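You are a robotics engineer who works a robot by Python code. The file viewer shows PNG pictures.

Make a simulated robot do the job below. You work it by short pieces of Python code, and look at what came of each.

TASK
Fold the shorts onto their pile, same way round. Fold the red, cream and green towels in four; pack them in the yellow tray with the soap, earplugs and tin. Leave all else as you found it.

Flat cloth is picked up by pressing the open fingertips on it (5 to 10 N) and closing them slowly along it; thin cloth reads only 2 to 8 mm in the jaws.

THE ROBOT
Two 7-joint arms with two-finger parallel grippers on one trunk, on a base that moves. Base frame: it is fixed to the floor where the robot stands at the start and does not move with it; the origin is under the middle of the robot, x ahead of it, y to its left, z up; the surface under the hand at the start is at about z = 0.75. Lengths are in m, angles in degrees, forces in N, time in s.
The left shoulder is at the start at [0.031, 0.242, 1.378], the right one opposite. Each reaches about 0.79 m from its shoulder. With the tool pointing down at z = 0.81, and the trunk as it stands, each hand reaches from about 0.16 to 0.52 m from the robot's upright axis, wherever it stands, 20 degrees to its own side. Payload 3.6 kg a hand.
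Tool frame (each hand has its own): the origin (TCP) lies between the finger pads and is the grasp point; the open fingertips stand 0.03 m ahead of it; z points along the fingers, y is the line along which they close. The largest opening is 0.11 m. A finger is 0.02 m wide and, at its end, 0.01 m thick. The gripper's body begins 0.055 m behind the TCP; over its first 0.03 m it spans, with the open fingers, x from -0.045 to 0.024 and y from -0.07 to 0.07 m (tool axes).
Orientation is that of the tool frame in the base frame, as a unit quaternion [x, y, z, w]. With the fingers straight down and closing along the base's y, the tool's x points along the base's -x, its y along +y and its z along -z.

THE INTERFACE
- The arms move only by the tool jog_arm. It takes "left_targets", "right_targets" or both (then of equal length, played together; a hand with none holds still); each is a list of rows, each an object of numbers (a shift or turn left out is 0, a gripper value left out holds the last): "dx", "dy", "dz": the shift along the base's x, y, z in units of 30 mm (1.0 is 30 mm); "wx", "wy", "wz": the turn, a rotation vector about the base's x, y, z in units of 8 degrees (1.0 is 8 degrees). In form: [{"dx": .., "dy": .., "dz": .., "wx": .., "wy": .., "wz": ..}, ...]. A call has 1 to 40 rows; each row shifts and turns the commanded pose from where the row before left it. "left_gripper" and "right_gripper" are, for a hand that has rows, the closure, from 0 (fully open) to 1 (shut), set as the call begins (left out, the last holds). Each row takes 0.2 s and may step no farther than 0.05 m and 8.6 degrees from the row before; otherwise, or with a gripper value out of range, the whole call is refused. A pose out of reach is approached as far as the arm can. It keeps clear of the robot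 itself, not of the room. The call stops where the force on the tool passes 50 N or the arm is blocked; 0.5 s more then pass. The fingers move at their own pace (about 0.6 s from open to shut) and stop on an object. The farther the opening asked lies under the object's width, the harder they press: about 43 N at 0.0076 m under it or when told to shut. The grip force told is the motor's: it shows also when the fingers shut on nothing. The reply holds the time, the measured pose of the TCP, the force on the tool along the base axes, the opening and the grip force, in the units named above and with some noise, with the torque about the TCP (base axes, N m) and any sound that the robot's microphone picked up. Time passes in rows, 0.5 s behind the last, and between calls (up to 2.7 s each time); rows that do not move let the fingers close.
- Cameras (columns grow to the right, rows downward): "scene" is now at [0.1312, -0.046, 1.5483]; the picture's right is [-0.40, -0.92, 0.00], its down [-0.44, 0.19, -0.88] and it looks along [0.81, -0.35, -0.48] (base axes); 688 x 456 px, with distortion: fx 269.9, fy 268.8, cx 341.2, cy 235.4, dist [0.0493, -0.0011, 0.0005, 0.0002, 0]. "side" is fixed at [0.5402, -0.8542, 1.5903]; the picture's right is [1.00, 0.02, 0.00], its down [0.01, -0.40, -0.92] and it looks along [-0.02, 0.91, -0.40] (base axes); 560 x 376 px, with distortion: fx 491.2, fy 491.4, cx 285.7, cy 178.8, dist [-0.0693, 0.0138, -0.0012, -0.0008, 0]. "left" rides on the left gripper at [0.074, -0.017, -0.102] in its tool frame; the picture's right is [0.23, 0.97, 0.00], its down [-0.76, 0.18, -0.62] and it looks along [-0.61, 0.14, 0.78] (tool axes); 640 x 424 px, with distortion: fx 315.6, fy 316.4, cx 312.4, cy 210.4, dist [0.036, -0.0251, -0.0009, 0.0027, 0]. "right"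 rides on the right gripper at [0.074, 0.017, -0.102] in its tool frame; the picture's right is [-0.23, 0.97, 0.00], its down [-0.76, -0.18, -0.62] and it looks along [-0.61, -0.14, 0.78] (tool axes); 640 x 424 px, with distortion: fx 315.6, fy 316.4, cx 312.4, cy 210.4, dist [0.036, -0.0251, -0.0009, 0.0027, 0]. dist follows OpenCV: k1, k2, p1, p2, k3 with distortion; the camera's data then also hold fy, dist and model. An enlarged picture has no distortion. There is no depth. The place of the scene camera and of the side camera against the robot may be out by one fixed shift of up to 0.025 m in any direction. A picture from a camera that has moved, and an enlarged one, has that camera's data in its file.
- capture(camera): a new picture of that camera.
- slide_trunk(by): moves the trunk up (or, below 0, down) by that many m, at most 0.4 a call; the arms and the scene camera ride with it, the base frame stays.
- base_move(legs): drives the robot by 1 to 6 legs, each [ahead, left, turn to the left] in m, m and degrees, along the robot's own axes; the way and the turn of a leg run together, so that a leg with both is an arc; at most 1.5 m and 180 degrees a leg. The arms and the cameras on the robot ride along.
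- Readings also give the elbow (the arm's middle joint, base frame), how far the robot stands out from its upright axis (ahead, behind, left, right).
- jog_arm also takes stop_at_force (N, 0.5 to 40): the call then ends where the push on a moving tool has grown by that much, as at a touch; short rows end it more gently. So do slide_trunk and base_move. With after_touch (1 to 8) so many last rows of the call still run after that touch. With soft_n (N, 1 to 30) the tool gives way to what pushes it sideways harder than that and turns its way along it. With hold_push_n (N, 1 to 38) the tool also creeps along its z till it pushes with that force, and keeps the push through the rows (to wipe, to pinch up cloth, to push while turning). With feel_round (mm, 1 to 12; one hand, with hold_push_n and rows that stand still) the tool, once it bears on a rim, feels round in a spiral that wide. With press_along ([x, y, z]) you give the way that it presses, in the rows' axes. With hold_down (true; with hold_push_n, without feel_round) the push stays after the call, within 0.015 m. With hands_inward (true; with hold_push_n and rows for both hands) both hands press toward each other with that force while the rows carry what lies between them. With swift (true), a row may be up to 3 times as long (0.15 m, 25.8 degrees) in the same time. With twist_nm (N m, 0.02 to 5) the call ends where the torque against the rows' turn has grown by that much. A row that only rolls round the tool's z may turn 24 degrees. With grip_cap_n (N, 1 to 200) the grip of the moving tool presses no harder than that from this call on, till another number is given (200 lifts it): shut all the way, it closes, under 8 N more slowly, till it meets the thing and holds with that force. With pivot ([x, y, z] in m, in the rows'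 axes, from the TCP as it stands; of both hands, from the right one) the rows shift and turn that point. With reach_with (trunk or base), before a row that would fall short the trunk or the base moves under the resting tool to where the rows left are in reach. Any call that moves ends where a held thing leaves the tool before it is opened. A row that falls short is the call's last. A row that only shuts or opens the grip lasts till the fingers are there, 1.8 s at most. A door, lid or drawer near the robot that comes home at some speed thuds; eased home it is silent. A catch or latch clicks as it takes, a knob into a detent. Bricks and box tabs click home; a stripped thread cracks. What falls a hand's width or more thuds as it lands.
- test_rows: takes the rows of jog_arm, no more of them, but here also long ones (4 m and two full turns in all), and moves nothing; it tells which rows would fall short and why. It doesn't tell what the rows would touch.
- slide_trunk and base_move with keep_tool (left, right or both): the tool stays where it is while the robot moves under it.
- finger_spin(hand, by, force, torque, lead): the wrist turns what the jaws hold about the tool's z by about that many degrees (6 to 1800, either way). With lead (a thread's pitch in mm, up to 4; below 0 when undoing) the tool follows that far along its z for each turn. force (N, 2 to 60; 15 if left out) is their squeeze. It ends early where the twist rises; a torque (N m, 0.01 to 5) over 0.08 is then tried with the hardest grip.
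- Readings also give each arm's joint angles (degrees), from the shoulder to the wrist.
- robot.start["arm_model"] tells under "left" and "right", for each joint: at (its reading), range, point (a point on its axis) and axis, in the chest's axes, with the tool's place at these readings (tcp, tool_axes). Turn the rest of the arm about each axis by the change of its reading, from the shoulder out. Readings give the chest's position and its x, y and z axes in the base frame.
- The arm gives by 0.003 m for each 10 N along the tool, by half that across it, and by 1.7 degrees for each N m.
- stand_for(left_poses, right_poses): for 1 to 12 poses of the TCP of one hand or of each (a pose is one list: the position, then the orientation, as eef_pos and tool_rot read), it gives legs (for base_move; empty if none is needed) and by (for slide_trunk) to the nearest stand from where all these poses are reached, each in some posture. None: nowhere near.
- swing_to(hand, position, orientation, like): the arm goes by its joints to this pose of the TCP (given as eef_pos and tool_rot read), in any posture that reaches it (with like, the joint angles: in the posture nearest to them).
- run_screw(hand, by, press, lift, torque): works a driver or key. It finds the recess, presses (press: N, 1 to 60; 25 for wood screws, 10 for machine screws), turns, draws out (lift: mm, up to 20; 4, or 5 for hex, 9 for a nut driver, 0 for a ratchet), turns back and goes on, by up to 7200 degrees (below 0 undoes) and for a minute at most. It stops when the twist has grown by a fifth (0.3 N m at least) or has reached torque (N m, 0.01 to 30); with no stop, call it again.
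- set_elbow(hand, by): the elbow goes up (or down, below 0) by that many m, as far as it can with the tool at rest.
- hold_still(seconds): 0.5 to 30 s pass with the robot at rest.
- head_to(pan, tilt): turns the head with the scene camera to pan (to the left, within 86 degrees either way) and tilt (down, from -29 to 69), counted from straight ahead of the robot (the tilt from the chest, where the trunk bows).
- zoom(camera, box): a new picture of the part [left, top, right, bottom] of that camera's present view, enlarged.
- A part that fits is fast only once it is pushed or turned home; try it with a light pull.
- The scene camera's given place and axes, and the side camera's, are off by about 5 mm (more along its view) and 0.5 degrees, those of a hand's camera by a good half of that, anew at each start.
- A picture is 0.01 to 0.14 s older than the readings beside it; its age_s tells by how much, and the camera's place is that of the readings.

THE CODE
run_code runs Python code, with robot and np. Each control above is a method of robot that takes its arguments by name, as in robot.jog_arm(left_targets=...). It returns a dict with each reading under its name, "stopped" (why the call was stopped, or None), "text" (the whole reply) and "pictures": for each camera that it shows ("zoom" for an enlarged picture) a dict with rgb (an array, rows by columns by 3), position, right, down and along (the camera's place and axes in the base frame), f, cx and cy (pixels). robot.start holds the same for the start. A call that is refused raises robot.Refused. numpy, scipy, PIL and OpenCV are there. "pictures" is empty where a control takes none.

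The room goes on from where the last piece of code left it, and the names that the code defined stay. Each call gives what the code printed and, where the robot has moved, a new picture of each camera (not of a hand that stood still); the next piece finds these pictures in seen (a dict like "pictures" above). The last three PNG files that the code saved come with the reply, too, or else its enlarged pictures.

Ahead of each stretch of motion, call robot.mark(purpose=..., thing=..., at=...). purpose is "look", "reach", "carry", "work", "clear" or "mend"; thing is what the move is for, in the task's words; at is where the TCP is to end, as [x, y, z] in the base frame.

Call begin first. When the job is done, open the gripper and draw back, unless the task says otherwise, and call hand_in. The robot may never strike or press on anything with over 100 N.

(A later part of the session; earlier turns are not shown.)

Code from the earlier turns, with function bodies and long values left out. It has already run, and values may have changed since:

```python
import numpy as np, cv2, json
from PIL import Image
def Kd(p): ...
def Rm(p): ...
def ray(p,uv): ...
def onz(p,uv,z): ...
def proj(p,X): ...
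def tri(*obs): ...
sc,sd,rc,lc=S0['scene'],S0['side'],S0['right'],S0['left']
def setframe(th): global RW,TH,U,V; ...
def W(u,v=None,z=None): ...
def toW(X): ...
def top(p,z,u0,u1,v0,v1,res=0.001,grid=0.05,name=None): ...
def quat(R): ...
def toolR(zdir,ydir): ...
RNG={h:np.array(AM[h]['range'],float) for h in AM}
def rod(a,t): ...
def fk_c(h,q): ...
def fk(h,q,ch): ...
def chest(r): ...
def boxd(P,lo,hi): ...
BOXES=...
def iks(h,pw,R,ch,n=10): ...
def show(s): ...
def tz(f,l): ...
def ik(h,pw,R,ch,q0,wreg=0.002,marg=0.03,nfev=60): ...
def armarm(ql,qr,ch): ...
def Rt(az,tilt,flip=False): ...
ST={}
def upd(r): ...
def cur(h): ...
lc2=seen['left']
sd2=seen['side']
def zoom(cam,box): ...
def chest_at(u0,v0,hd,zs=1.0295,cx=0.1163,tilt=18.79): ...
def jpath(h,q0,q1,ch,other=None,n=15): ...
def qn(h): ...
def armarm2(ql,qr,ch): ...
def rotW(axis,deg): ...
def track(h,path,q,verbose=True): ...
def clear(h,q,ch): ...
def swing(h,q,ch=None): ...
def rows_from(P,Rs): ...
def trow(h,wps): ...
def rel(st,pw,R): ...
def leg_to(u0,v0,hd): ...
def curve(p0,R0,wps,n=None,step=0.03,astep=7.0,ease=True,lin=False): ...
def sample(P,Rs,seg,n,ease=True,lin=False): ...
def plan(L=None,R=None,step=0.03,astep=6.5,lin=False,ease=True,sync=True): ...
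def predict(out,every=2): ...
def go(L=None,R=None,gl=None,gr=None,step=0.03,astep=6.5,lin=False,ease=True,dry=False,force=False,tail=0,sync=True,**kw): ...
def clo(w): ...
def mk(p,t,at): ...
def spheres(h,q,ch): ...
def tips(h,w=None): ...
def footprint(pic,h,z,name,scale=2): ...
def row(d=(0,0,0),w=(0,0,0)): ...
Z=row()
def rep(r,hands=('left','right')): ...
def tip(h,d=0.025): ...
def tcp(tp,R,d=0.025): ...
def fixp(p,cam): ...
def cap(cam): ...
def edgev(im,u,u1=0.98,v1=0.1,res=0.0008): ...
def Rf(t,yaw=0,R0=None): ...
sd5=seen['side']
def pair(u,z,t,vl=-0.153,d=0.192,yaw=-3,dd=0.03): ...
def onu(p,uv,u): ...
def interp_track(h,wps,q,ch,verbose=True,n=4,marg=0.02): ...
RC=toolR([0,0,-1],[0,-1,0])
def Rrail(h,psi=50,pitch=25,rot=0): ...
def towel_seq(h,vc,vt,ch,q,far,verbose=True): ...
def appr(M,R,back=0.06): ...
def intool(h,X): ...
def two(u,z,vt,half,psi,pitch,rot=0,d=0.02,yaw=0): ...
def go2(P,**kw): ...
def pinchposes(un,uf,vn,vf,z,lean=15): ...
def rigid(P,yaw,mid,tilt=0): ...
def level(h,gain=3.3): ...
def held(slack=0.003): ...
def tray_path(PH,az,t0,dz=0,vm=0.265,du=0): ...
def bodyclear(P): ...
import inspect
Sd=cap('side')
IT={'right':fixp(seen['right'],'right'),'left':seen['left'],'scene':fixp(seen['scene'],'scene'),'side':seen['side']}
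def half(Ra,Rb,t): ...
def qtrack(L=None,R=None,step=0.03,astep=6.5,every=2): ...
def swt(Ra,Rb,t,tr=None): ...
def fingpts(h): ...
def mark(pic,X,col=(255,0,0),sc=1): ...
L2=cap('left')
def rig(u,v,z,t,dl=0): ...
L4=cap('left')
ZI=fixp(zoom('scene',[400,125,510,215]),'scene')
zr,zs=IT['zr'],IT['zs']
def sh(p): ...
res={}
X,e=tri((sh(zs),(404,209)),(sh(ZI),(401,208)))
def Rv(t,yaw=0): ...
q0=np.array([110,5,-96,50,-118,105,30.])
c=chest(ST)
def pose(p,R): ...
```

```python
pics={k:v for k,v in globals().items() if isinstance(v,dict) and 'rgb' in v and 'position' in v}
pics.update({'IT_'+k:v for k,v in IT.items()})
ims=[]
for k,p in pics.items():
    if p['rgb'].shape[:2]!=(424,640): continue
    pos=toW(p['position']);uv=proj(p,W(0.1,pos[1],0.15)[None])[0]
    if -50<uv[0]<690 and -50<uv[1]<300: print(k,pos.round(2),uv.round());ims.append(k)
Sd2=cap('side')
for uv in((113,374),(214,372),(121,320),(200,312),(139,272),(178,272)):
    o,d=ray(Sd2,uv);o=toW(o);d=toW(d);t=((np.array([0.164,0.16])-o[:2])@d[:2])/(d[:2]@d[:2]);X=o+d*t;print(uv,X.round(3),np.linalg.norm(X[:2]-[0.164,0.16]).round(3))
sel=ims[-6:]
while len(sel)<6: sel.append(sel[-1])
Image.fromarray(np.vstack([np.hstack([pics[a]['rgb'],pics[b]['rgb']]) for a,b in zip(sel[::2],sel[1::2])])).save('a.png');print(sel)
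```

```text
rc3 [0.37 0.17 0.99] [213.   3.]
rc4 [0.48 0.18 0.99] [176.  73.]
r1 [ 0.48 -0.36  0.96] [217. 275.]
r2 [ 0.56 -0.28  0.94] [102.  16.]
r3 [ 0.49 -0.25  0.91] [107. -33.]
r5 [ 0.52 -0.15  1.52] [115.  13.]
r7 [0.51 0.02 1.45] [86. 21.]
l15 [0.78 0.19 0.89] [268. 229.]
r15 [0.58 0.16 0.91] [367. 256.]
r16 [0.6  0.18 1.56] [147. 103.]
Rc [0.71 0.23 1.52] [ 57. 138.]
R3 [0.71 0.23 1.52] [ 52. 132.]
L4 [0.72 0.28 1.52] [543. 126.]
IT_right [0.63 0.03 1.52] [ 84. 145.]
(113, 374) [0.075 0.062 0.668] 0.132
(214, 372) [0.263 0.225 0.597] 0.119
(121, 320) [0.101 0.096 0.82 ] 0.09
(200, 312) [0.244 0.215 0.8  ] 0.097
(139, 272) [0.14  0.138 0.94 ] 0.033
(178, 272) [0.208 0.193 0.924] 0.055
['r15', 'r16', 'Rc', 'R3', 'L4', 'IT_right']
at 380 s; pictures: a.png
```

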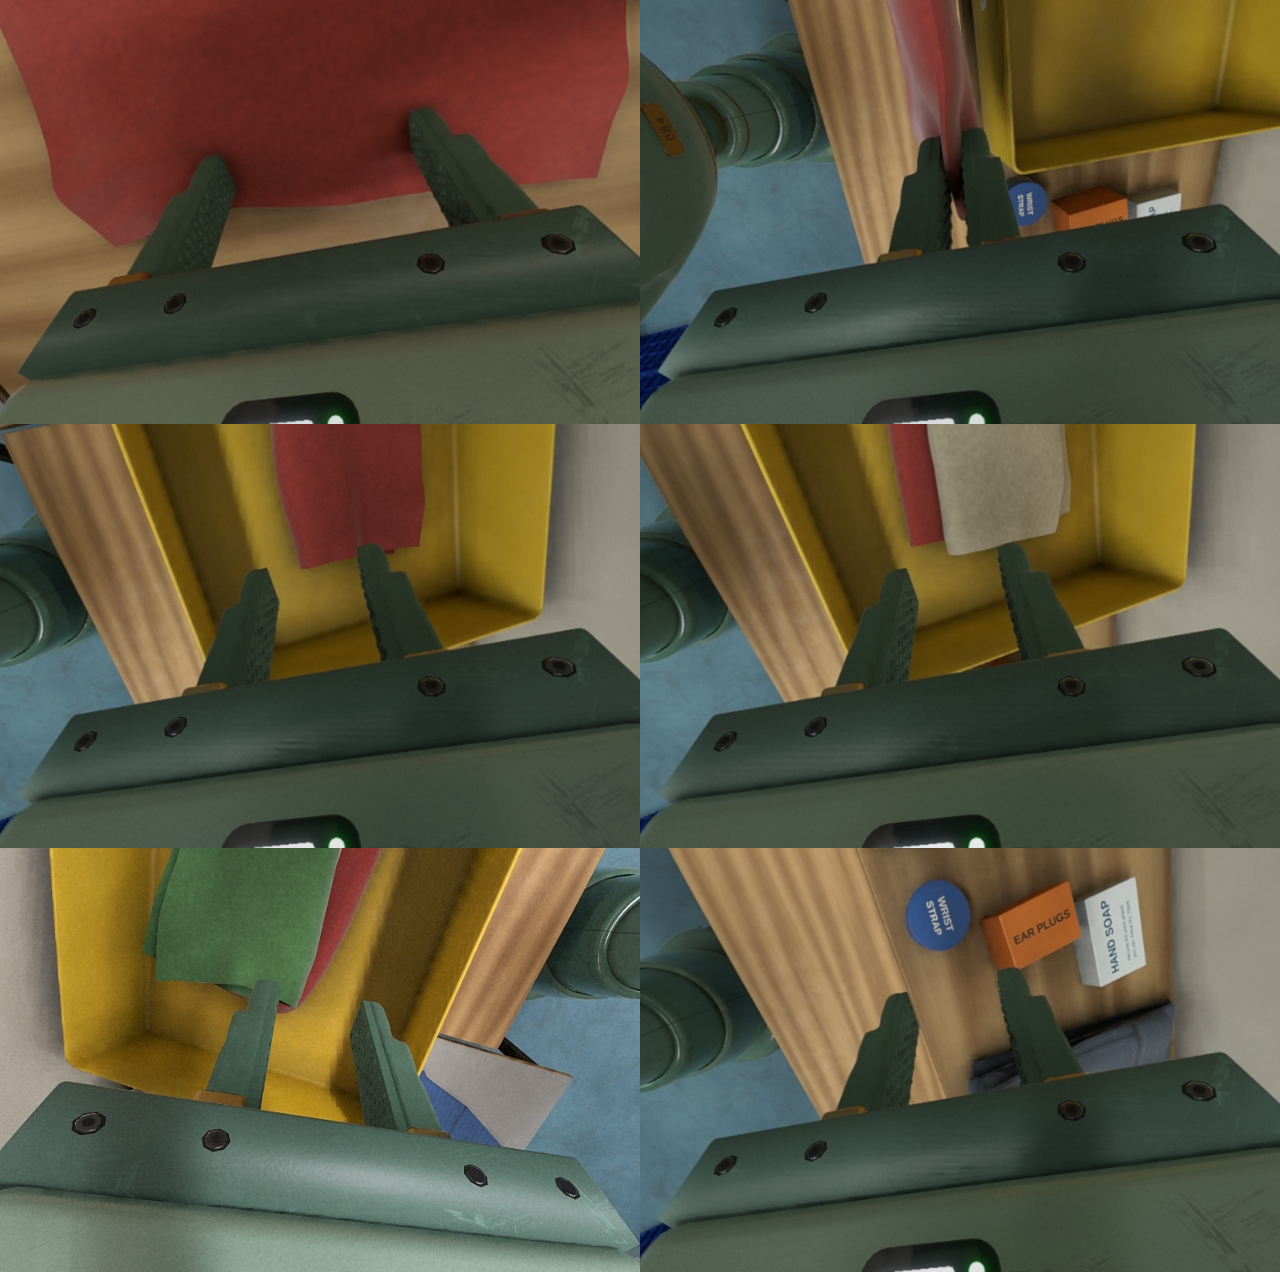

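```python
out=[]
for k in('r5','r7','r16','IT_right'):
    pos=toW(pics[k]['position']);vc_=round(float(pos[1]),1)
    top(pics[k],0.2,-0.35,0.55,vc_-0.55,vc_+0.55,0.0018,grid=0.1,name='t.png');im=np.array(Image.open('t.png'));out.append(np.clip(im[:498,:610].astype(float)*1.7,0,255).astype(np.uint8))
Image.fromarray(np.vstack([np.hstack(out[:2]),np.hstack(out[2:])])).save('a.png')
import os;os.remove('t.png')
```

```text
at 380 s; pictures: a.png
```

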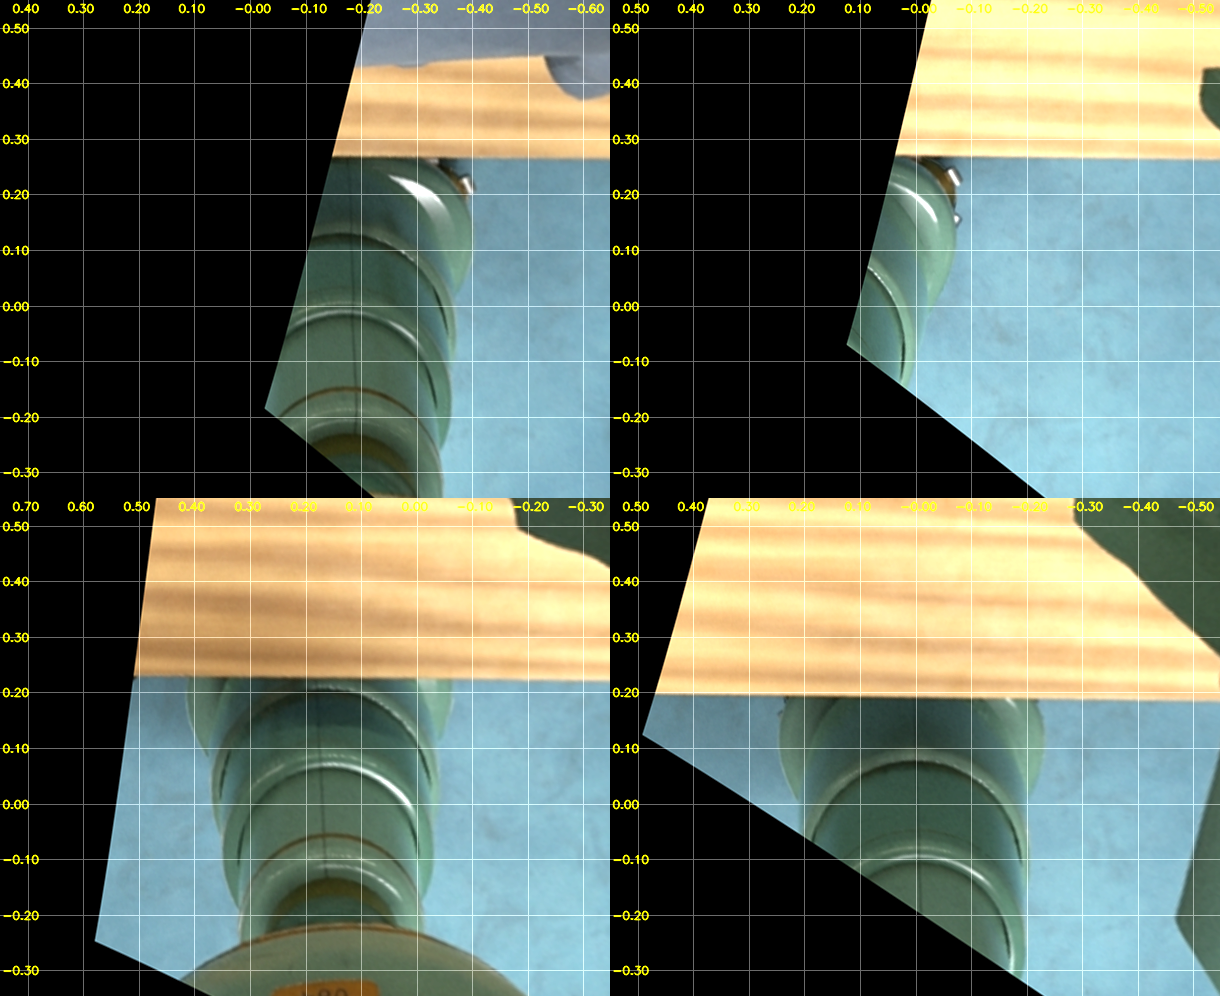

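```python
BOXES['tray']=((0.667,0.10,1.19),(0.673,0.455,1.299));BOXES['trayL']=((0.667,0.451,1.19),(0.955,0.457,1.299));BOXES['trayR']=((0.667,0.10,1.19),(0.955,0.108,1.299))
BOXES['pile']=((0.67,-0.41,1.19),(0.94,-0.12,1.29))
ST3=(0.205,0.145,35)
ch=chest_at(*ST3,1.421,0.007,1.1)
Rsoap=Rv(0,-90+3.9)
print(toW(Rsoap[:,0]).round(2),toW(cur('right')[1][:,0]).round(2),RNG['right'].T)
q=np.array([110,5,-96,50,-118,105,110.])
tasks=[('soap up',(0.882,-0.048,1.34),Rsoap),('soap',(0.882,-0.048,1.228),Rsoap),('mid',(0.78,0.18,1.37),Rv(0,-40)),('place soap up',(0.73,0.372,1.35),RC),('place soap',(0.73,0.372,1.236),RC),
       ('ear',(0.795,-0.005,1.24),Rv(0,5)),('place ear',(0.725,0.157,1.25),RC),('tin',(0.709,0.031,1.228),Rv(-7)),('place tin',(0.714,0.25,1.236),Rv(-7))]
for n,p,R in tasks:
    s=ik('right',p,R,ch,q,marg=-1);q=s['q'];print(n,round(float(s['pe']),4),q.round(),s['elbow'].round(2),{k:v for k,v in s['cl'].items() if v<0.04})
Rl=Rf(15,35,cur('left')[1]*0+Rv(0,-90))
pL=np.array([0.205,0.145,0])+np.array([0.36*np.cos(np.radians(35))-0.27*np.sin(np.radians(35)),0.36*np.sin(np.radians(35))+0.27*np.cos(np.radians(35)),1.36]);print(pL)
s=ik('left',pL,Rl,ch,qn('left'),marg=-1);print(s['pe'],s['q'].round(),s['elbow'].round(2),{k:v for k,v in s['cl'].items() if v<0.08})
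print(rel(ST3,pL,Rl)[0],leg_to(*ST3))
```

```text
[ 0.07 -1.    0.  ] [ 0.02 -1.    0.01] [[ -66.  -23. -147.    2. -164. -164. -172.]
 [ 170.  147.  147.  144.  164.  164.  172.]]
soap up 0.0 [ 121.   67. -113.   69. -123.  122.   79.] [ 0.63 -0.19  1.48] {'wall': 0.013}
soap 0.0 [ 105.   70. -111.   73. -115.  102.   91.] [ 0.63 -0.2   1.44] {'wall': 0.013, 'pile': 0.023}
mid 0.0 [ 120.   45. -109.   83. -110.  116.   71.] [ 0.66 -0.08  1.53] {}
place soap up 0.0 [ 111.   12. -106.   54. -105.  113.   38.] [0.63 0.1  1.52] {}
place soap 0.0 [  99.   15. -104.   60. -108.  100.   48.] [0.65 0.1  1.45] {'tray': 0.013, 'trayL': 0.005, 'gshelf': 0.023}
ear 0.0 [ 109.   78. -109.  100. -120.  106.   18.] [ 0.61 -0.23  1.44] {'trayR': 0.032}
place ear 0.0 [ 102.   56. -101.  106. -117.  105.   51.] [ 0.66 -0.13  1.45] {'tray': 0.013, 'trayR': -0.008}
tin 0.0 [ 103.   78. -104.  115. -117.  108.   36.] [ 0.61 -0.23  1.43] {'tray': 0.01, 'trayR': -0.007}
place tin 0.0 [  96.   39.  -97.   89. -112.  106.   50.] [ 0.68 -0.03  1.44] {'tray': 0.006}
[0.345  0.5727 1.36  ]
3.2223687706286025e-06 [ 121.   66.  -97.  129. -117.  111.  -63.] [0.04 0.66 1.49] {}
[0.4994 0.4605 1.36  ] [0.03342369968229536, -0.028447718661748472, 29.999999999999996]
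at 380 s; pictures: none, as the robot has not moved
```

```python
pL=(0.48,0.43,1.375);Rl=rotW([0,0,1],5)@Rf(12,0,Rv(0,-90))
Lp=[((0.61,0.375,1.40),swt(cur('left')[1],Rl,0.5)),(pL,Rl)]
Rp=[((0.75,0.08,1.392),swt(cur('right')[1],Rsoap,0.4)),((0.765,0.0,1.385),swt(cur('right')[1],Rsoap,0.7))]
go(L=Lp,R=Rp,dry=True)
mk('reach','soap',(0.882,-0.048,1.33))
r=go(L=Lp,R=Rp,gr=clo(0.078))
if r is not None: r=rep(robot.base_move(legs=[leg_to(*ST3)],keep_tool='right'))
```

```text
11 rows; every row is in reach
({'arms': 0.032}, {'left': array([ 125.,   60.,  -98.,  130., -111.,  112.,  -56.]), 'right': array([ 112.,   22., -103.,   52., -113.,  116.,   82.])})
stopped: None  t 382.7
  left p [0.4792 0.4296 1.375 ] z [ 0.21  0.02 -0.98] y [-0.97 -0.09 -0.21] F [ 0.2 -0.2  0. ] Mtool [-0.03 -0.02 -0.  ] w 0.0363 gf 0.0 q [ 126.   60.  -98.  131. -111.  112.  -56.] elb [0.3  0.68 1.52]
  right p [ 0.7648 -0.0002  1.3851] z [ 0.08  0.   -1.  ] y [-1.   -0.05 -0.08] F [-0.2  0.3 -0.5] Mtool [ 0.03  0.04 -0.02] w 0.0781 gf 0.0 q [ 112.   22. -103.   52. -113.  116.   82.] elb [ 0.5  -0.14  1.52]
  base [0.164 0.16 ] 5.0 zs 1.4211
stopped: None  t 387.6
  left p [0.3479 0.5348 1.3752] z [ 0.17  0.13 -0.98] y [-0.8  -0.56 -0.21] F [ 0.2  0.4 -0.1] Mtool [-0.04  0.01 -0.  ] w 0.0363 gf 0.1 q [ 126.   60.  -98.  131. -111.  112.  -56.] elb [0.07 0.66 1.52]
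  right p [ 0.7632 -0.0055  1.3846] z [ 0.08 -0.   -1.  ] y [-1.   -0.05 -0.08] F [0.4 0.5 0.1] Mtool [-0.04  0.07 -0.02] w 0.0781 gf 0.0 q [ 133.   77. -110.  104. -130.  134.   99.] elb [ 0.6  -0.23  1.48]
  base [0.203 0.149] 34.5 zs 1.4209
at 388 s; pictures: scene, right, left, side
```

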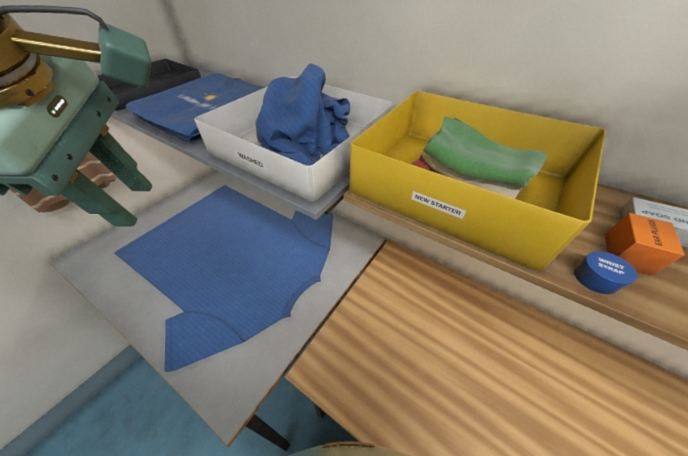

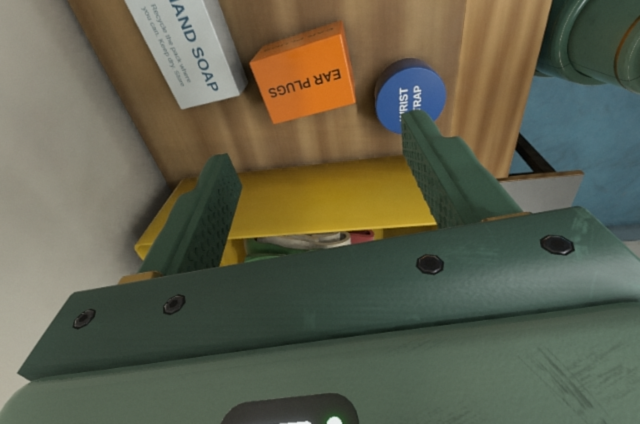

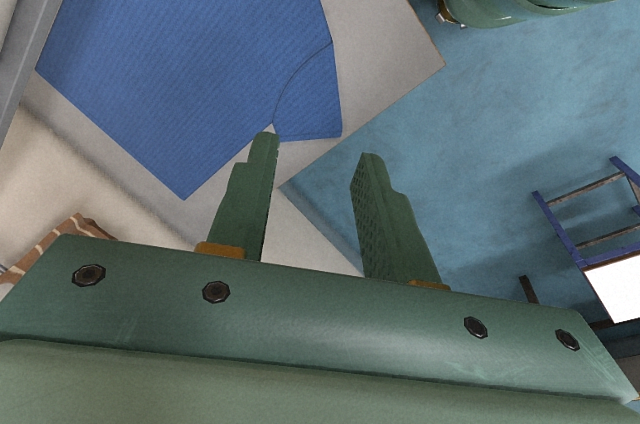

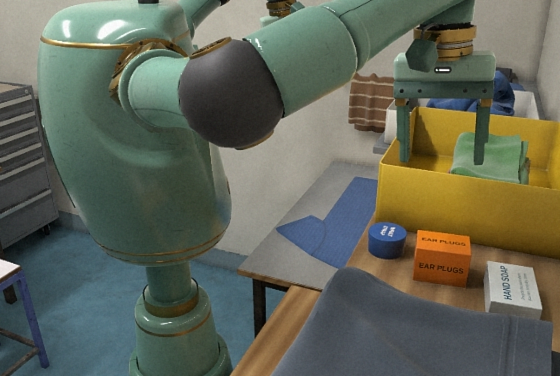

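```python
R5=cap('right')
_=top(R5,1.217,0.65,0.98,-0.10,0.13,0.0004,name='a.png')
mk('reach','soap',(0.882,-0.048,1.29))
go(R=[((0.84,-0.035,1.345),swt(cur('right')[1],Rsoap,0.8)),((0.878,-0.048,1.30),Rsoap)],step=0.025)
R6=cap('right')
_=top(R6,1.217,0.72,0.98,-0.13,0.08,0.0003,name='b.png')
```

```text
stopped: None  t 389.6
  right p [ 0.877  -0.0475  1.2999] z [ 0. -0. -1.] y [-1.   -0.06 -0.  ] F [-0.1  0.3 -0.3] Mtool [ 0.02  0.04 -0.01] w 0.0781 gf 0.0 q [ 115.   70. -110.   73. -122.  115.   84.] elb [ 0.63 -0.19  1.47]
  base [0.203 0.149] 34.5 zs 1.4209
at 390 s; pictures: scene, right, side, a.png, b.png
```

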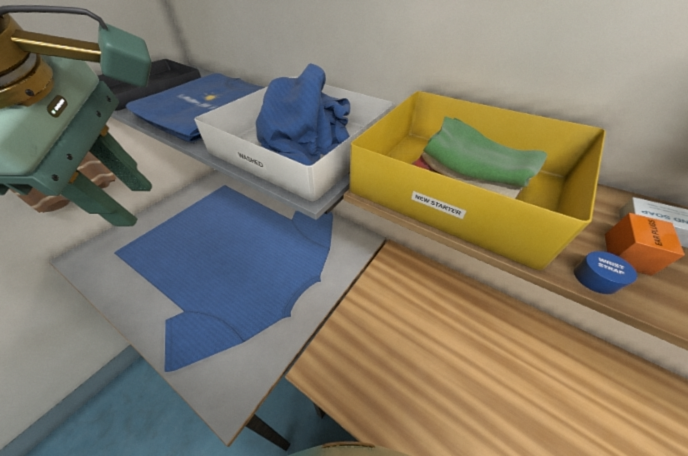

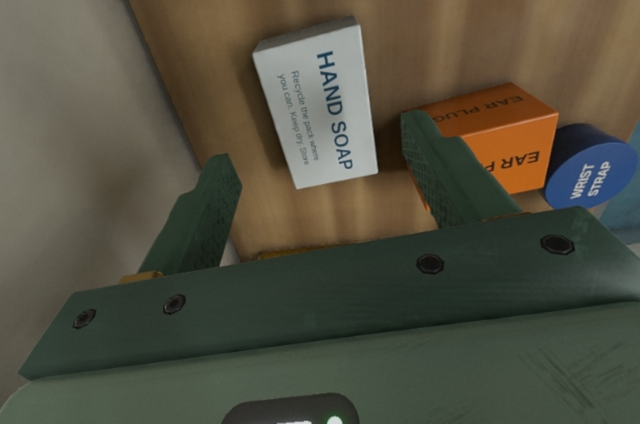

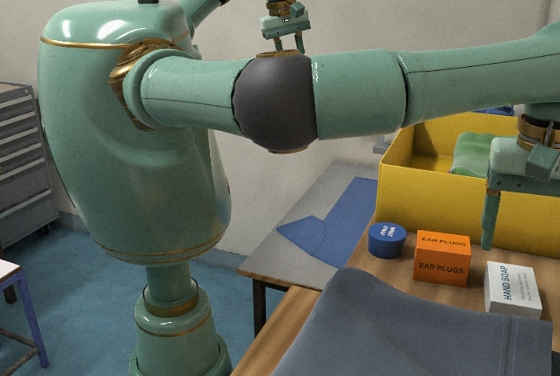

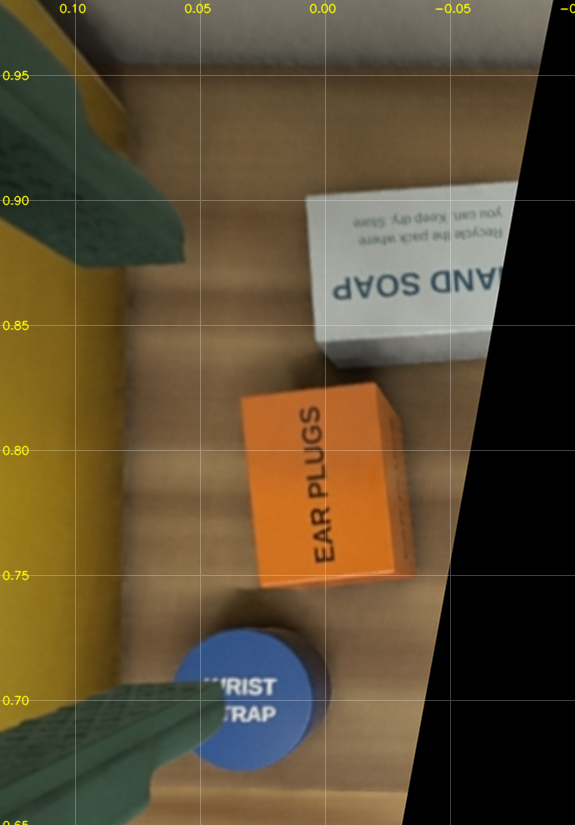

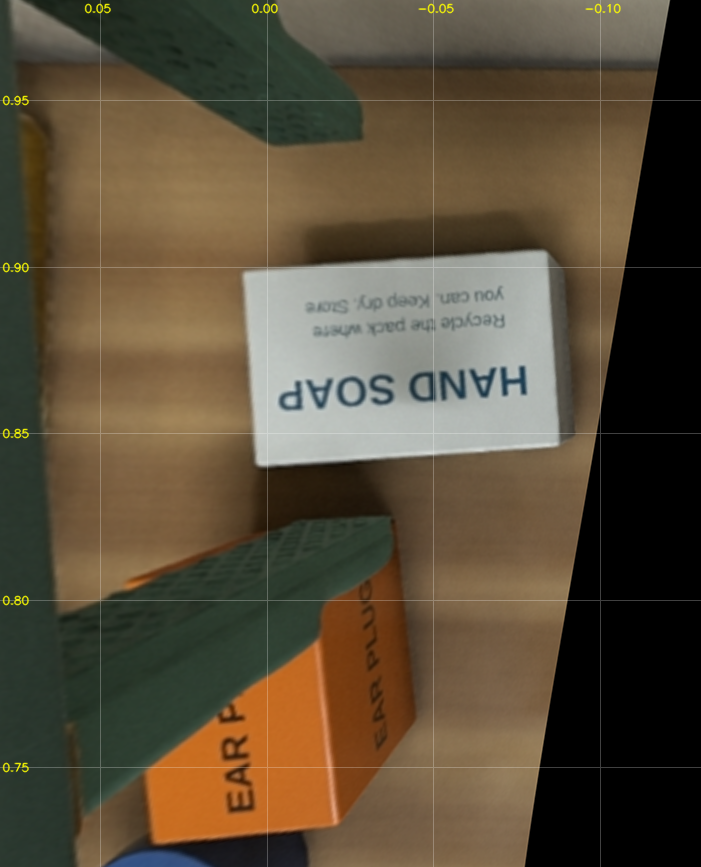

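```python
mk('reach','soap',(0.8748,-0.048,1.232))
go(R=[((0.8755,-0.048,1.262),Rsoap),((0.8748,-0.048,1.232),Rsoap)],step=0.018)
r=rep(robot.jog_arm(right_targets=[Z]*7,right_gripper=1,grip_cap_n=8),hands=('right',))
```

```text
stopped: None  t 391.1
  right p [ 0.8754 -0.0482  1.2324] z [-0.01  0.01 -1.  ] y [-1.   -0.07  0.01] F [ 0.2  0.6 -0.4] Mtool [-0.01  0.07 -0.01] w 0.0781 gf 0.0 q [ 104.   71. -108.   74. -116.  104.   90.] elb [ 0.63 -0.2   1.44]
  base [0.203 0.149] 34.5 zs 1.4209
stopped: None  t 394.0
    left_mean force : [0.17, 0.41, 0.27]
    right_mean force : [0.01, 0.75, 0.04]
  right p [ 0.8749 -0.048   1.2327] z [-0.01  0.01 -1.  ] y [-1.   -0.07  0.01] F [-0.5  0.8  0.2] Mtool [ 0.09  0.03 -0.03] w 0.0577 gf 7.3 q [ 104.   71. -108.   74. -116.  104.   90.] elb [ 0.63 -0.2   1.44]
  base [0.203 0.149] 34.5 zs 1.4209
at 394 s; pictures: scene, right, side
```

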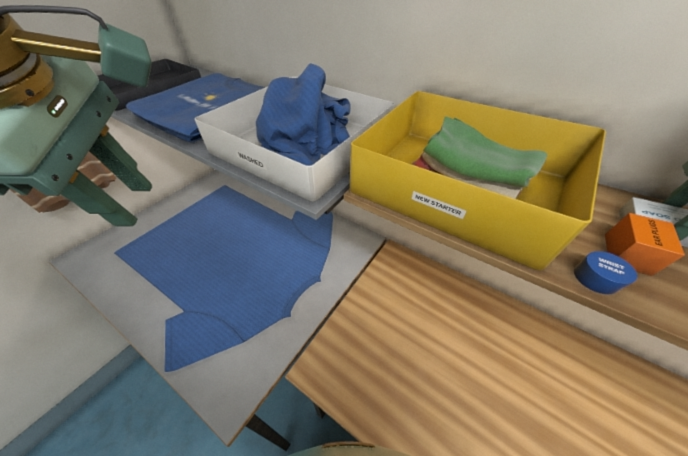

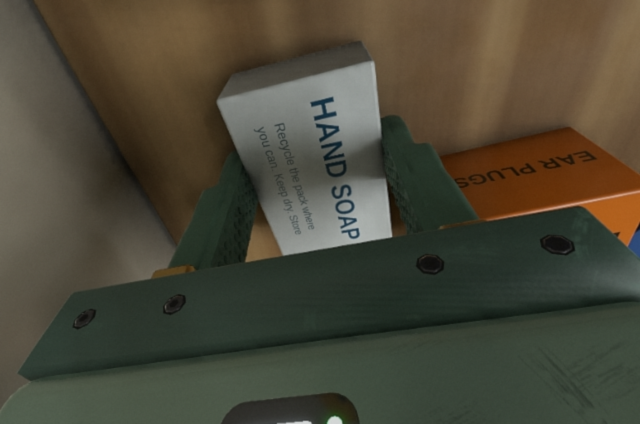

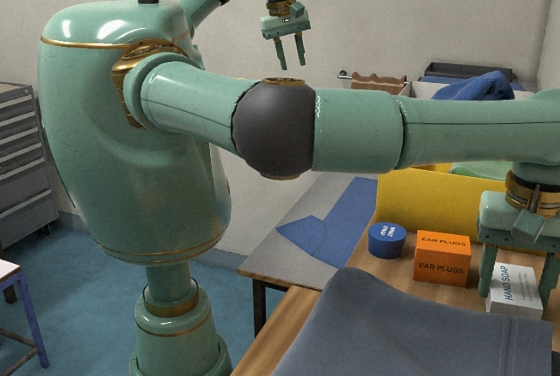

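```python
Rp=[((0.872,-0.046,1.30),Rsoap),((0.84,0.0,1.365),Rv(0,-75)),((0.77,0.16,1.375),Rv(0,-40)),((0.735,0.32,1.368),Rv(0,-7)),((0.732,0.370,1.35),RC)]
qtrack(R=Rp,step=0.028)
mk('carry','soap',(0.73,0.372,1.238))
go(R=Rp,step=0.028)
R7=cap('right')
_=top(R7,1.194,0.62,0.86,0.25,0.50,0.0003,name='a.png')
```

```text
right min j6 106.0 max j4 88.0 end [ 109.   13. -102.   55. -109.  115.   37.] {'wall': 0.019, 'pile': 0.038} 23
every row is in reach
stopped: None  t 399.0
  right p [0.7321 0.3699 1.35  ] z [ 0.    0.01 -1.  ] y [-0.   -1.   -0.01] F [-0.1  0.3 -1. ] Mtool [-0.04  0.03 -0.01] w 0.0577 gf 7.3 q [ 110.   13. -104.   56. -107.  113.   38.] elb [0.63 0.1  1.52]
  base [0.203 0.149] 34.5 zs 1.421
at 399 s; pictures: scene, right, side, a.png
```

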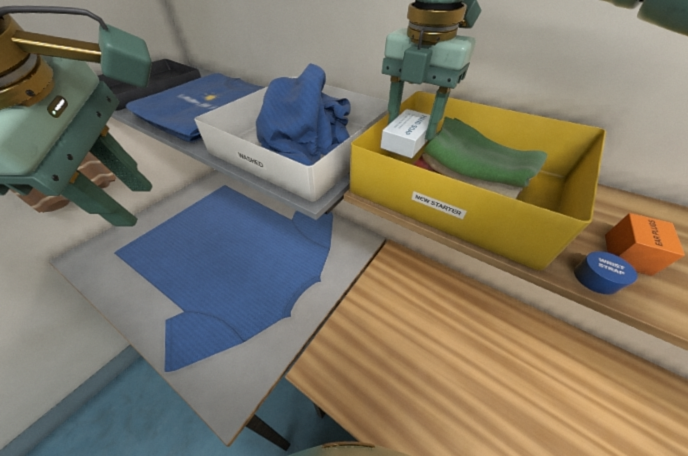

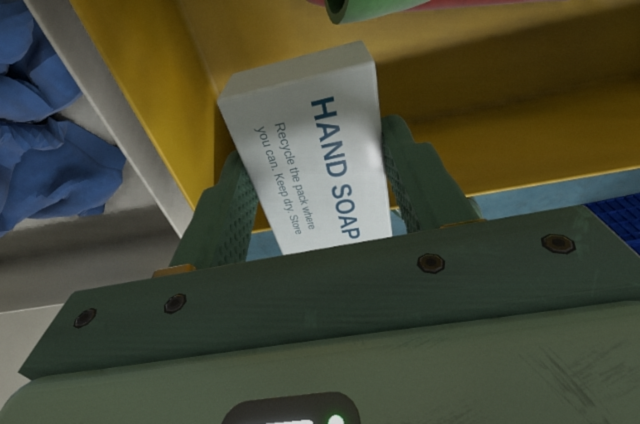

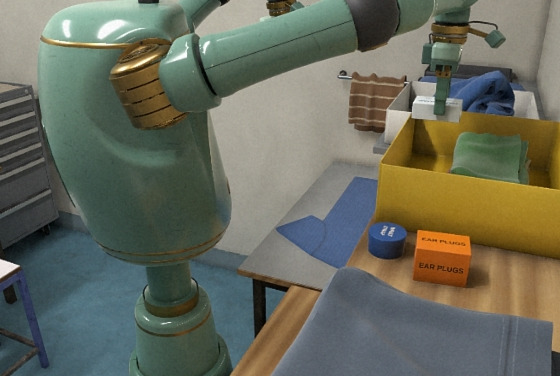

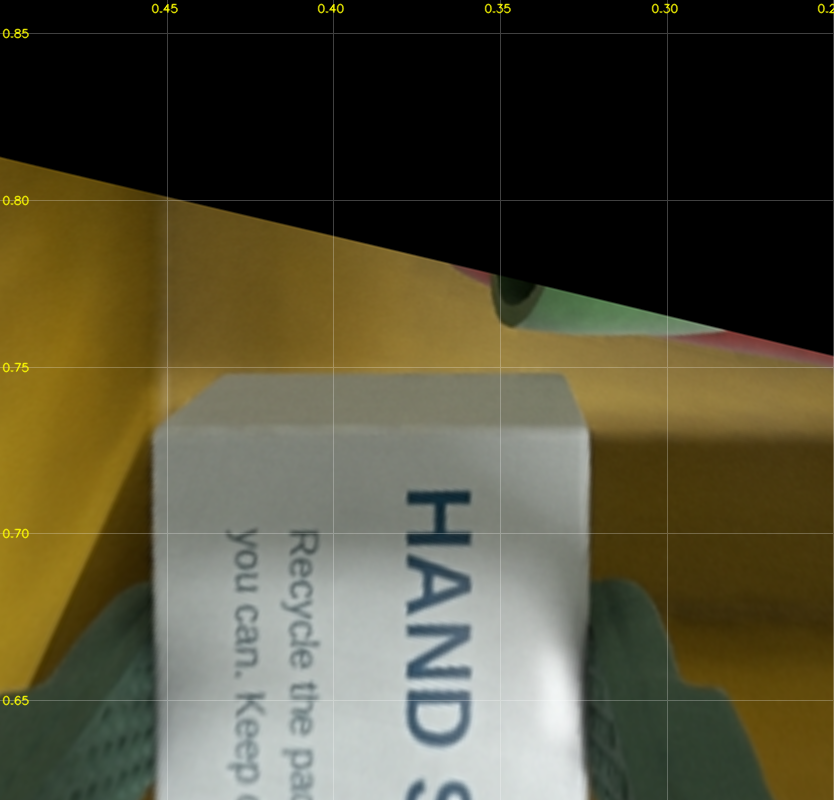

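```python
for uv in((470,193),(560,180),(635,169)): print('front rim',toW(onz(R7,uv,1.294)).round(4))
for uv in((180,225),(100,118),(30,18)): print('left rim',toW(onz(R7,uv,1.294)).round(4))
Zq=fixp(zoom('right',[380,110,640,282]),'right');Image.fromarray(Zq['rgb']).save('a.png')
Zd=zoom('side',[370,80,500,167]);Image.fromarray(Zd['rgb']).resize((1120,int(1120*Zd['rgb'].shape[0]/Zd['rgb'].shape[1]))).save('b.png')
```

```text
front rim [0.6692 0.2857 1.294 ]
front rim [0.6671 0.2352 1.294 ]
front rim [0.6655 0.1951 1.294 ]
left rim [0.6855 0.4744 1.294 ]
left rim [0.7637 0.4793 1.294 ]
left rim [0.8113 0.4809 1.294 ]
at 399 s; pictures: a.png, b.png
```

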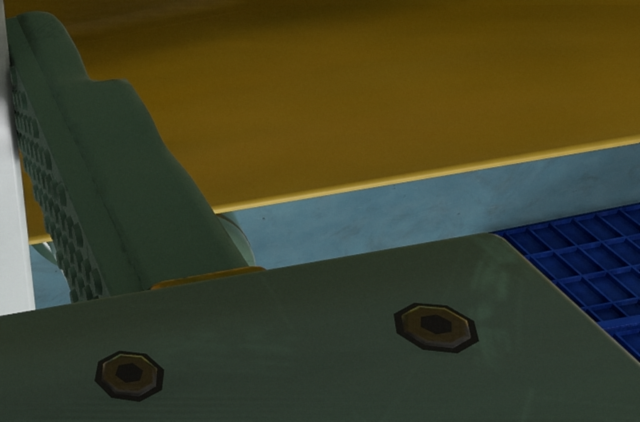

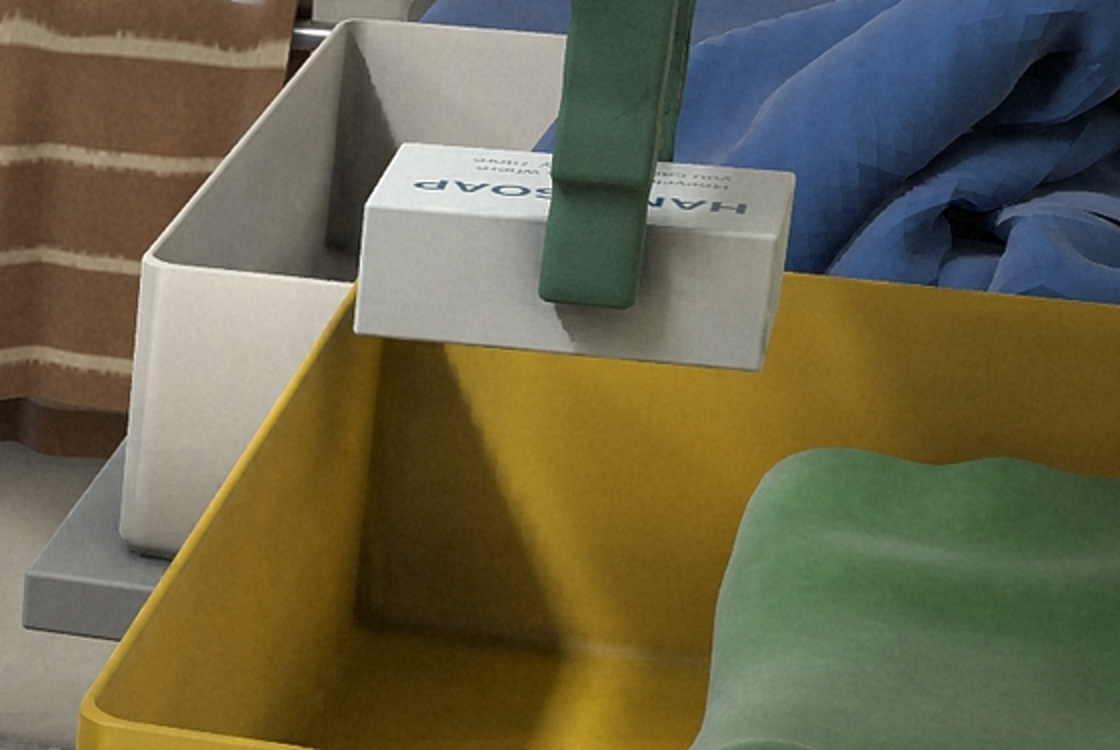

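```python
Zs2=fixp(zoom('scene',[330,70,450,150]),'scene');Image.fromarray(Zs2['rgb']).save('a.png')
for p,uvs,n in((L4,((64,205),(70,220),(135,240)),'L4 back-left/left rim'),):
    for uv in uvs: print(n,toW(onz(p,uv,1.298)).round(3))
print('L2',[toW(onz(L2,uv,1.298)).round(3) for uv in((510,277),)])
Sn=cap('scene')
for uv in((351,143),(416,91),(605,128),(591,221)): print(toW(onz(Sn,uv,1.298)).round(3))
for uv in((398,299),(495,176),(799,182),(817,320)): print('S',toW(onz(fixp(pics['S'],'x') if False else IT['scene'],(uv[0]/2,uv[1]/2),1.298)).round(3)) if False else None
for uv in((95,130),(162,75),(305,77),(296,135)): print('IT',toW(onz(IT['scene'],uv,1.298)).round(3))
for a,b in(((351,143),(95,130)),((416,91),(162,75))):
    X,e=tri((Sn,a),(IT['scene'],b));print(toW(X).round(3),e)
```

```text
L4 back-left/left rim [0.961 0.451 1.298]
L4 back-left/left rim [0.956 0.465 1.298]
L4 back-left/left rim [0.89  0.463 1.298]
L2 [array([0.967, 0.106, 1.298])]
[0.673 0.46  1.298]
[0.956 0.463 1.298]
[0.968 0.103 1.298]
[0.678 0.102 1.298]
IT [0.67  0.455 1.298]
IT [0.953 0.457 1.298]
IT [0.958 0.103 1.298]
IT [0.663 0.095 1.298]
[0.683 0.467 1.291] [0.00021557910792244193, 0.00021557910792240187]
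[0.977 0.471 1.29 ] [9.621553450746174e-05, 9.621553450762261e-05]
at 399 s; pictures: a.png
```

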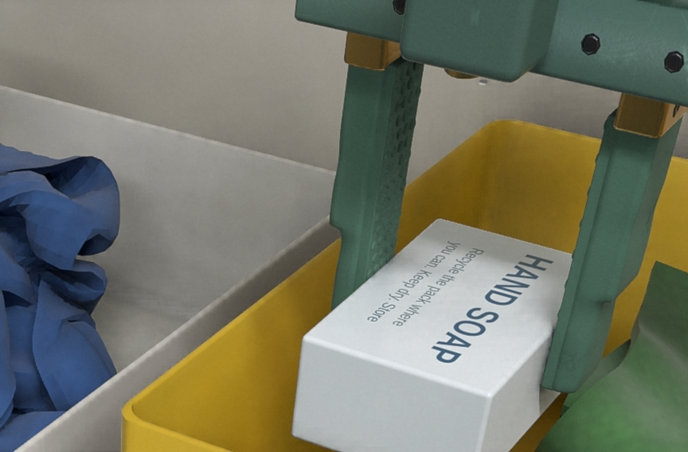

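```python
go(R=[((0.7295,0.377,1.325),RC),((0.729,0.379,1.252),RC)],step=0.018)
r=rep(robot.jog_arm(right_targets=[row((0,0,-0.004))]*6,stop_at_force=2.5),hands=('right',))
```

```text
stopped: None  t 400.9
  right p [0.7288 0.379  1.2515] z [ 0.   -0.01 -1.  ] y [-0.   -1.    0.01] F [ 0.  -0.1 -1.2] Mtool [ 0.03  0.01 -0.01] w 0.0577 gf 7.0 q [ 100.   13. -103.   58. -109.  103.   46.] elb [0.64 0.1  1.46]
  base [0.203 0.149] 34.5 zs 1.421
stopped: stopped in row 6 (right hand): the force on the tool changed by as much as was asked; the commanded pose now lies on the row's line, as far along as the tool got  t 402.6
    stopped in row 6 (right hand) : the force on the tool changed by as much as was asked; the commanded pose now lies on the row's line, as far along as the tool got
  right p [0.7295 0.3796 1.2369] z [ 0.   -0.01 -1.  ] y [-0.   -1.    0.01] F [ 0.2  0.1 -1.2] Mtool [ 0.   -0.02 -0.  ] w 0.0577 gf 7.2 q [  98.   13. -103.   58. -110.  102.   47.] elb [0.64 0.11 1.45]
  base [0.203 0.149] 34.5 zs 1.421
at 403 s; pictures: scene, right, side
```

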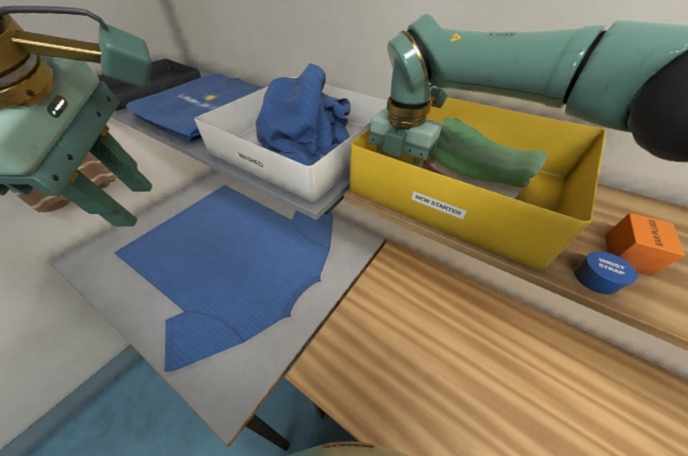

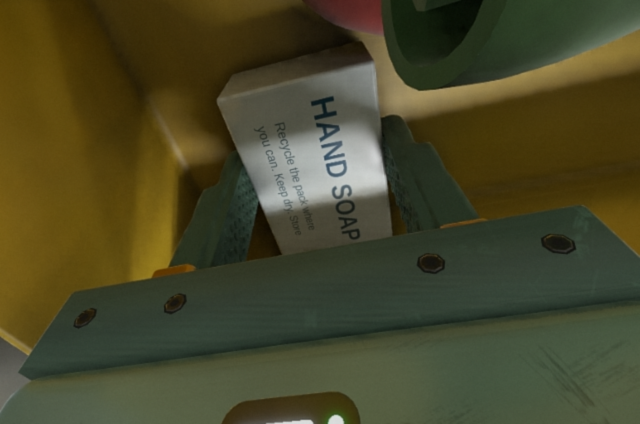

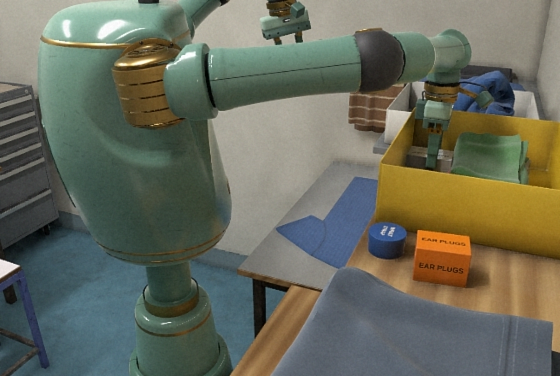

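```python
E=np.array([toW(onz(R5,uv,1.236)) for uv in((251,63),(344,35),(356,102),(274,124))]);print(E.round(4),E.mean(0))
ec=E.mean(0)+[0.002,0,0];ey=np.degrees(np.arctan2(*(((E[0]-E[1])+(E[3]-E[2]))[[1,0]])));print(ec,ey)
Rear=Rv(0,-90+ey)
mk('clear','soap',(0.729,0.375,1.345))
r=robot.jog_arm(right_targets=[row((0,0,-0.0008)),Z],right_gripper=clo(0.074));upd(r)
go(R=[((0.729,0.379,1.30),RC),((0.729,0.372,1.345),RC)],step=0.028)
R8=cap('right');Image.fromarray(R8['rgb']).save('a.png')
mk('reach','earplugs',(ec[0],ec[1],1.30))
go(R=[((0.735,0.30,1.36),Rv(0,-12)),((0.755,0.14,1.365),Rv(0,-50)),((0.78,0.02,1.345),Rv(0,-80)),((ec[0],ec[1],1.30),Rear)],step=0.03,gr=clo(0.092))
R9=cap('right');_=top(R9,1.236,0.66,0.90,-0.09,0.09,0.0003,name='b.png')
```

```text
[[ 0.8196 -0.0231  1.236 ]
 [ 0.7482 -0.0297  1.236 ]
 [ 0.7443  0.0186  1.236 ]
 [ 0.8148  0.0265  1.236 ]] [ 0.7817 -0.0019  1.236 ]
[ 0.7837 -0.0019  1.236 ] 5.82045138738535
stopped: None  t 404.8
  right p [0.7294 0.3721 1.3451] z [-0.  0. -1.] y [ 0. -1. -0.] F [-0.   0.3 -0.2] Mtool [-0.03  0.   -0.02] w 0.0738 gf 0.1 q [ 110.   13. -104.   56. -106.  113.   38.] elb [0.63 0.1  1.51]
  base [0.203 0.149] 34.5 zs 1.421
stopped: None  t 408.5
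  right p [ 0.7838 -0.0024  1.2998] z [-0.  0. -1.] y [-0.99 -0.1   0.  ] F [ 0.2  0.2 -0.1] Mtool [-0.    0.03 -0.02] w 0.0918 gf 0.0 q [ 117.   77. -108.  101. -123.  119.  101.] elb [ 0.61 -0.23  1.46]
  base [0.203 0.149] 34.5 zs 1.421
at 408 s; pictures: scene, right, side, a.png, b.png
```

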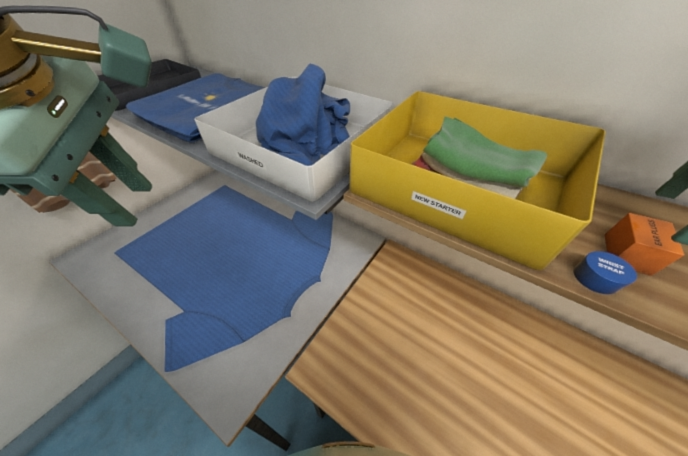

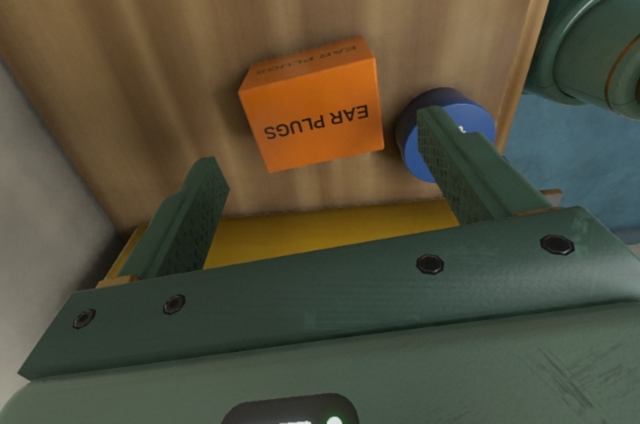

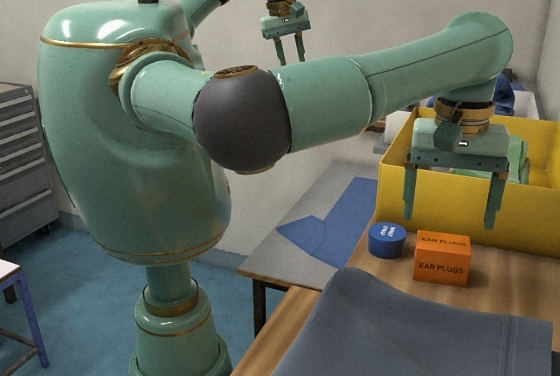

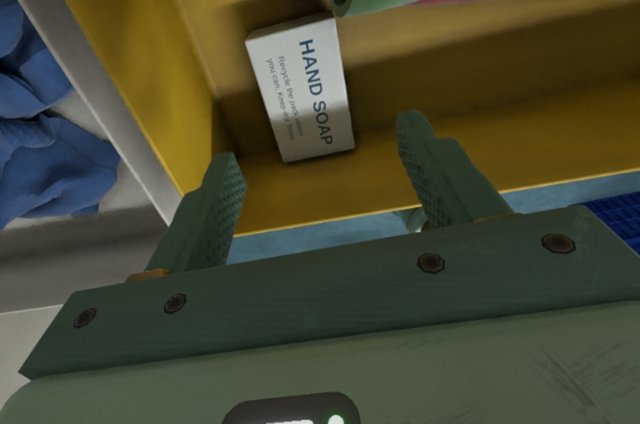

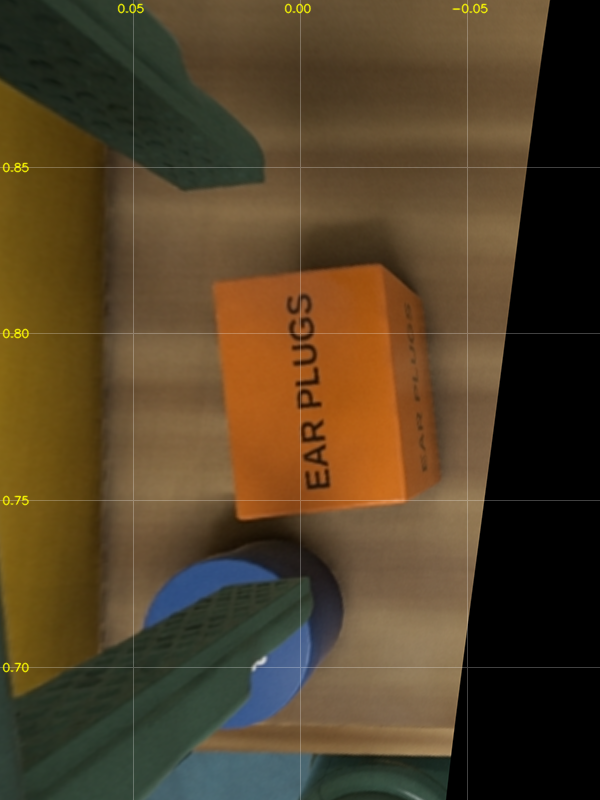

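```python
g=np.array([0.7848,-0.008,1.247])
mk('reach','earplugs',g)
go(R=[(g,Rear)],step=0.018)
r=rep(robot.jog_arm(right_targets=[Z]*7,right_gripper=1,grip_cap_n=5),hands=('right',))
```

```text
stopped: None  t 409.5
  right p [ 0.7849 -0.0083  1.2472] z [-0. -0. -1.] y [-0.99 -0.11  0.  ] F [0.2 0.2 0.1] Mtool [-0.01  0.01 -0.01] w 0.0918 gf 0.0 q [ 110.   79. -108.  102. -122.  108.  106.] elb [ 0.6  -0.23  1.44]
  base [0.203 0.149] 34.5 zs 1.421
stopped: None  t 412.6
    left_mean force : [0.29, 0.24, 0.32]
    right_mean force : [0.26, 0.25, 0.33]
  right p [ 0.7845 -0.0082  1.2469] z [-0. -0. -1.] y [-0.99 -0.1   0.  ] F [0.4 0.3 0.6] Mtool [-0.05  0.   -0.01] w 0.0685 gf 7.2 q [ 110.   79. -108.  102. -122.  109.  106.] elb [ 0.6  -0.23  1.44]
  base [0.203 0.149] 34.5 zs 1.421
at 413 s; pictures: scene, right, side
```

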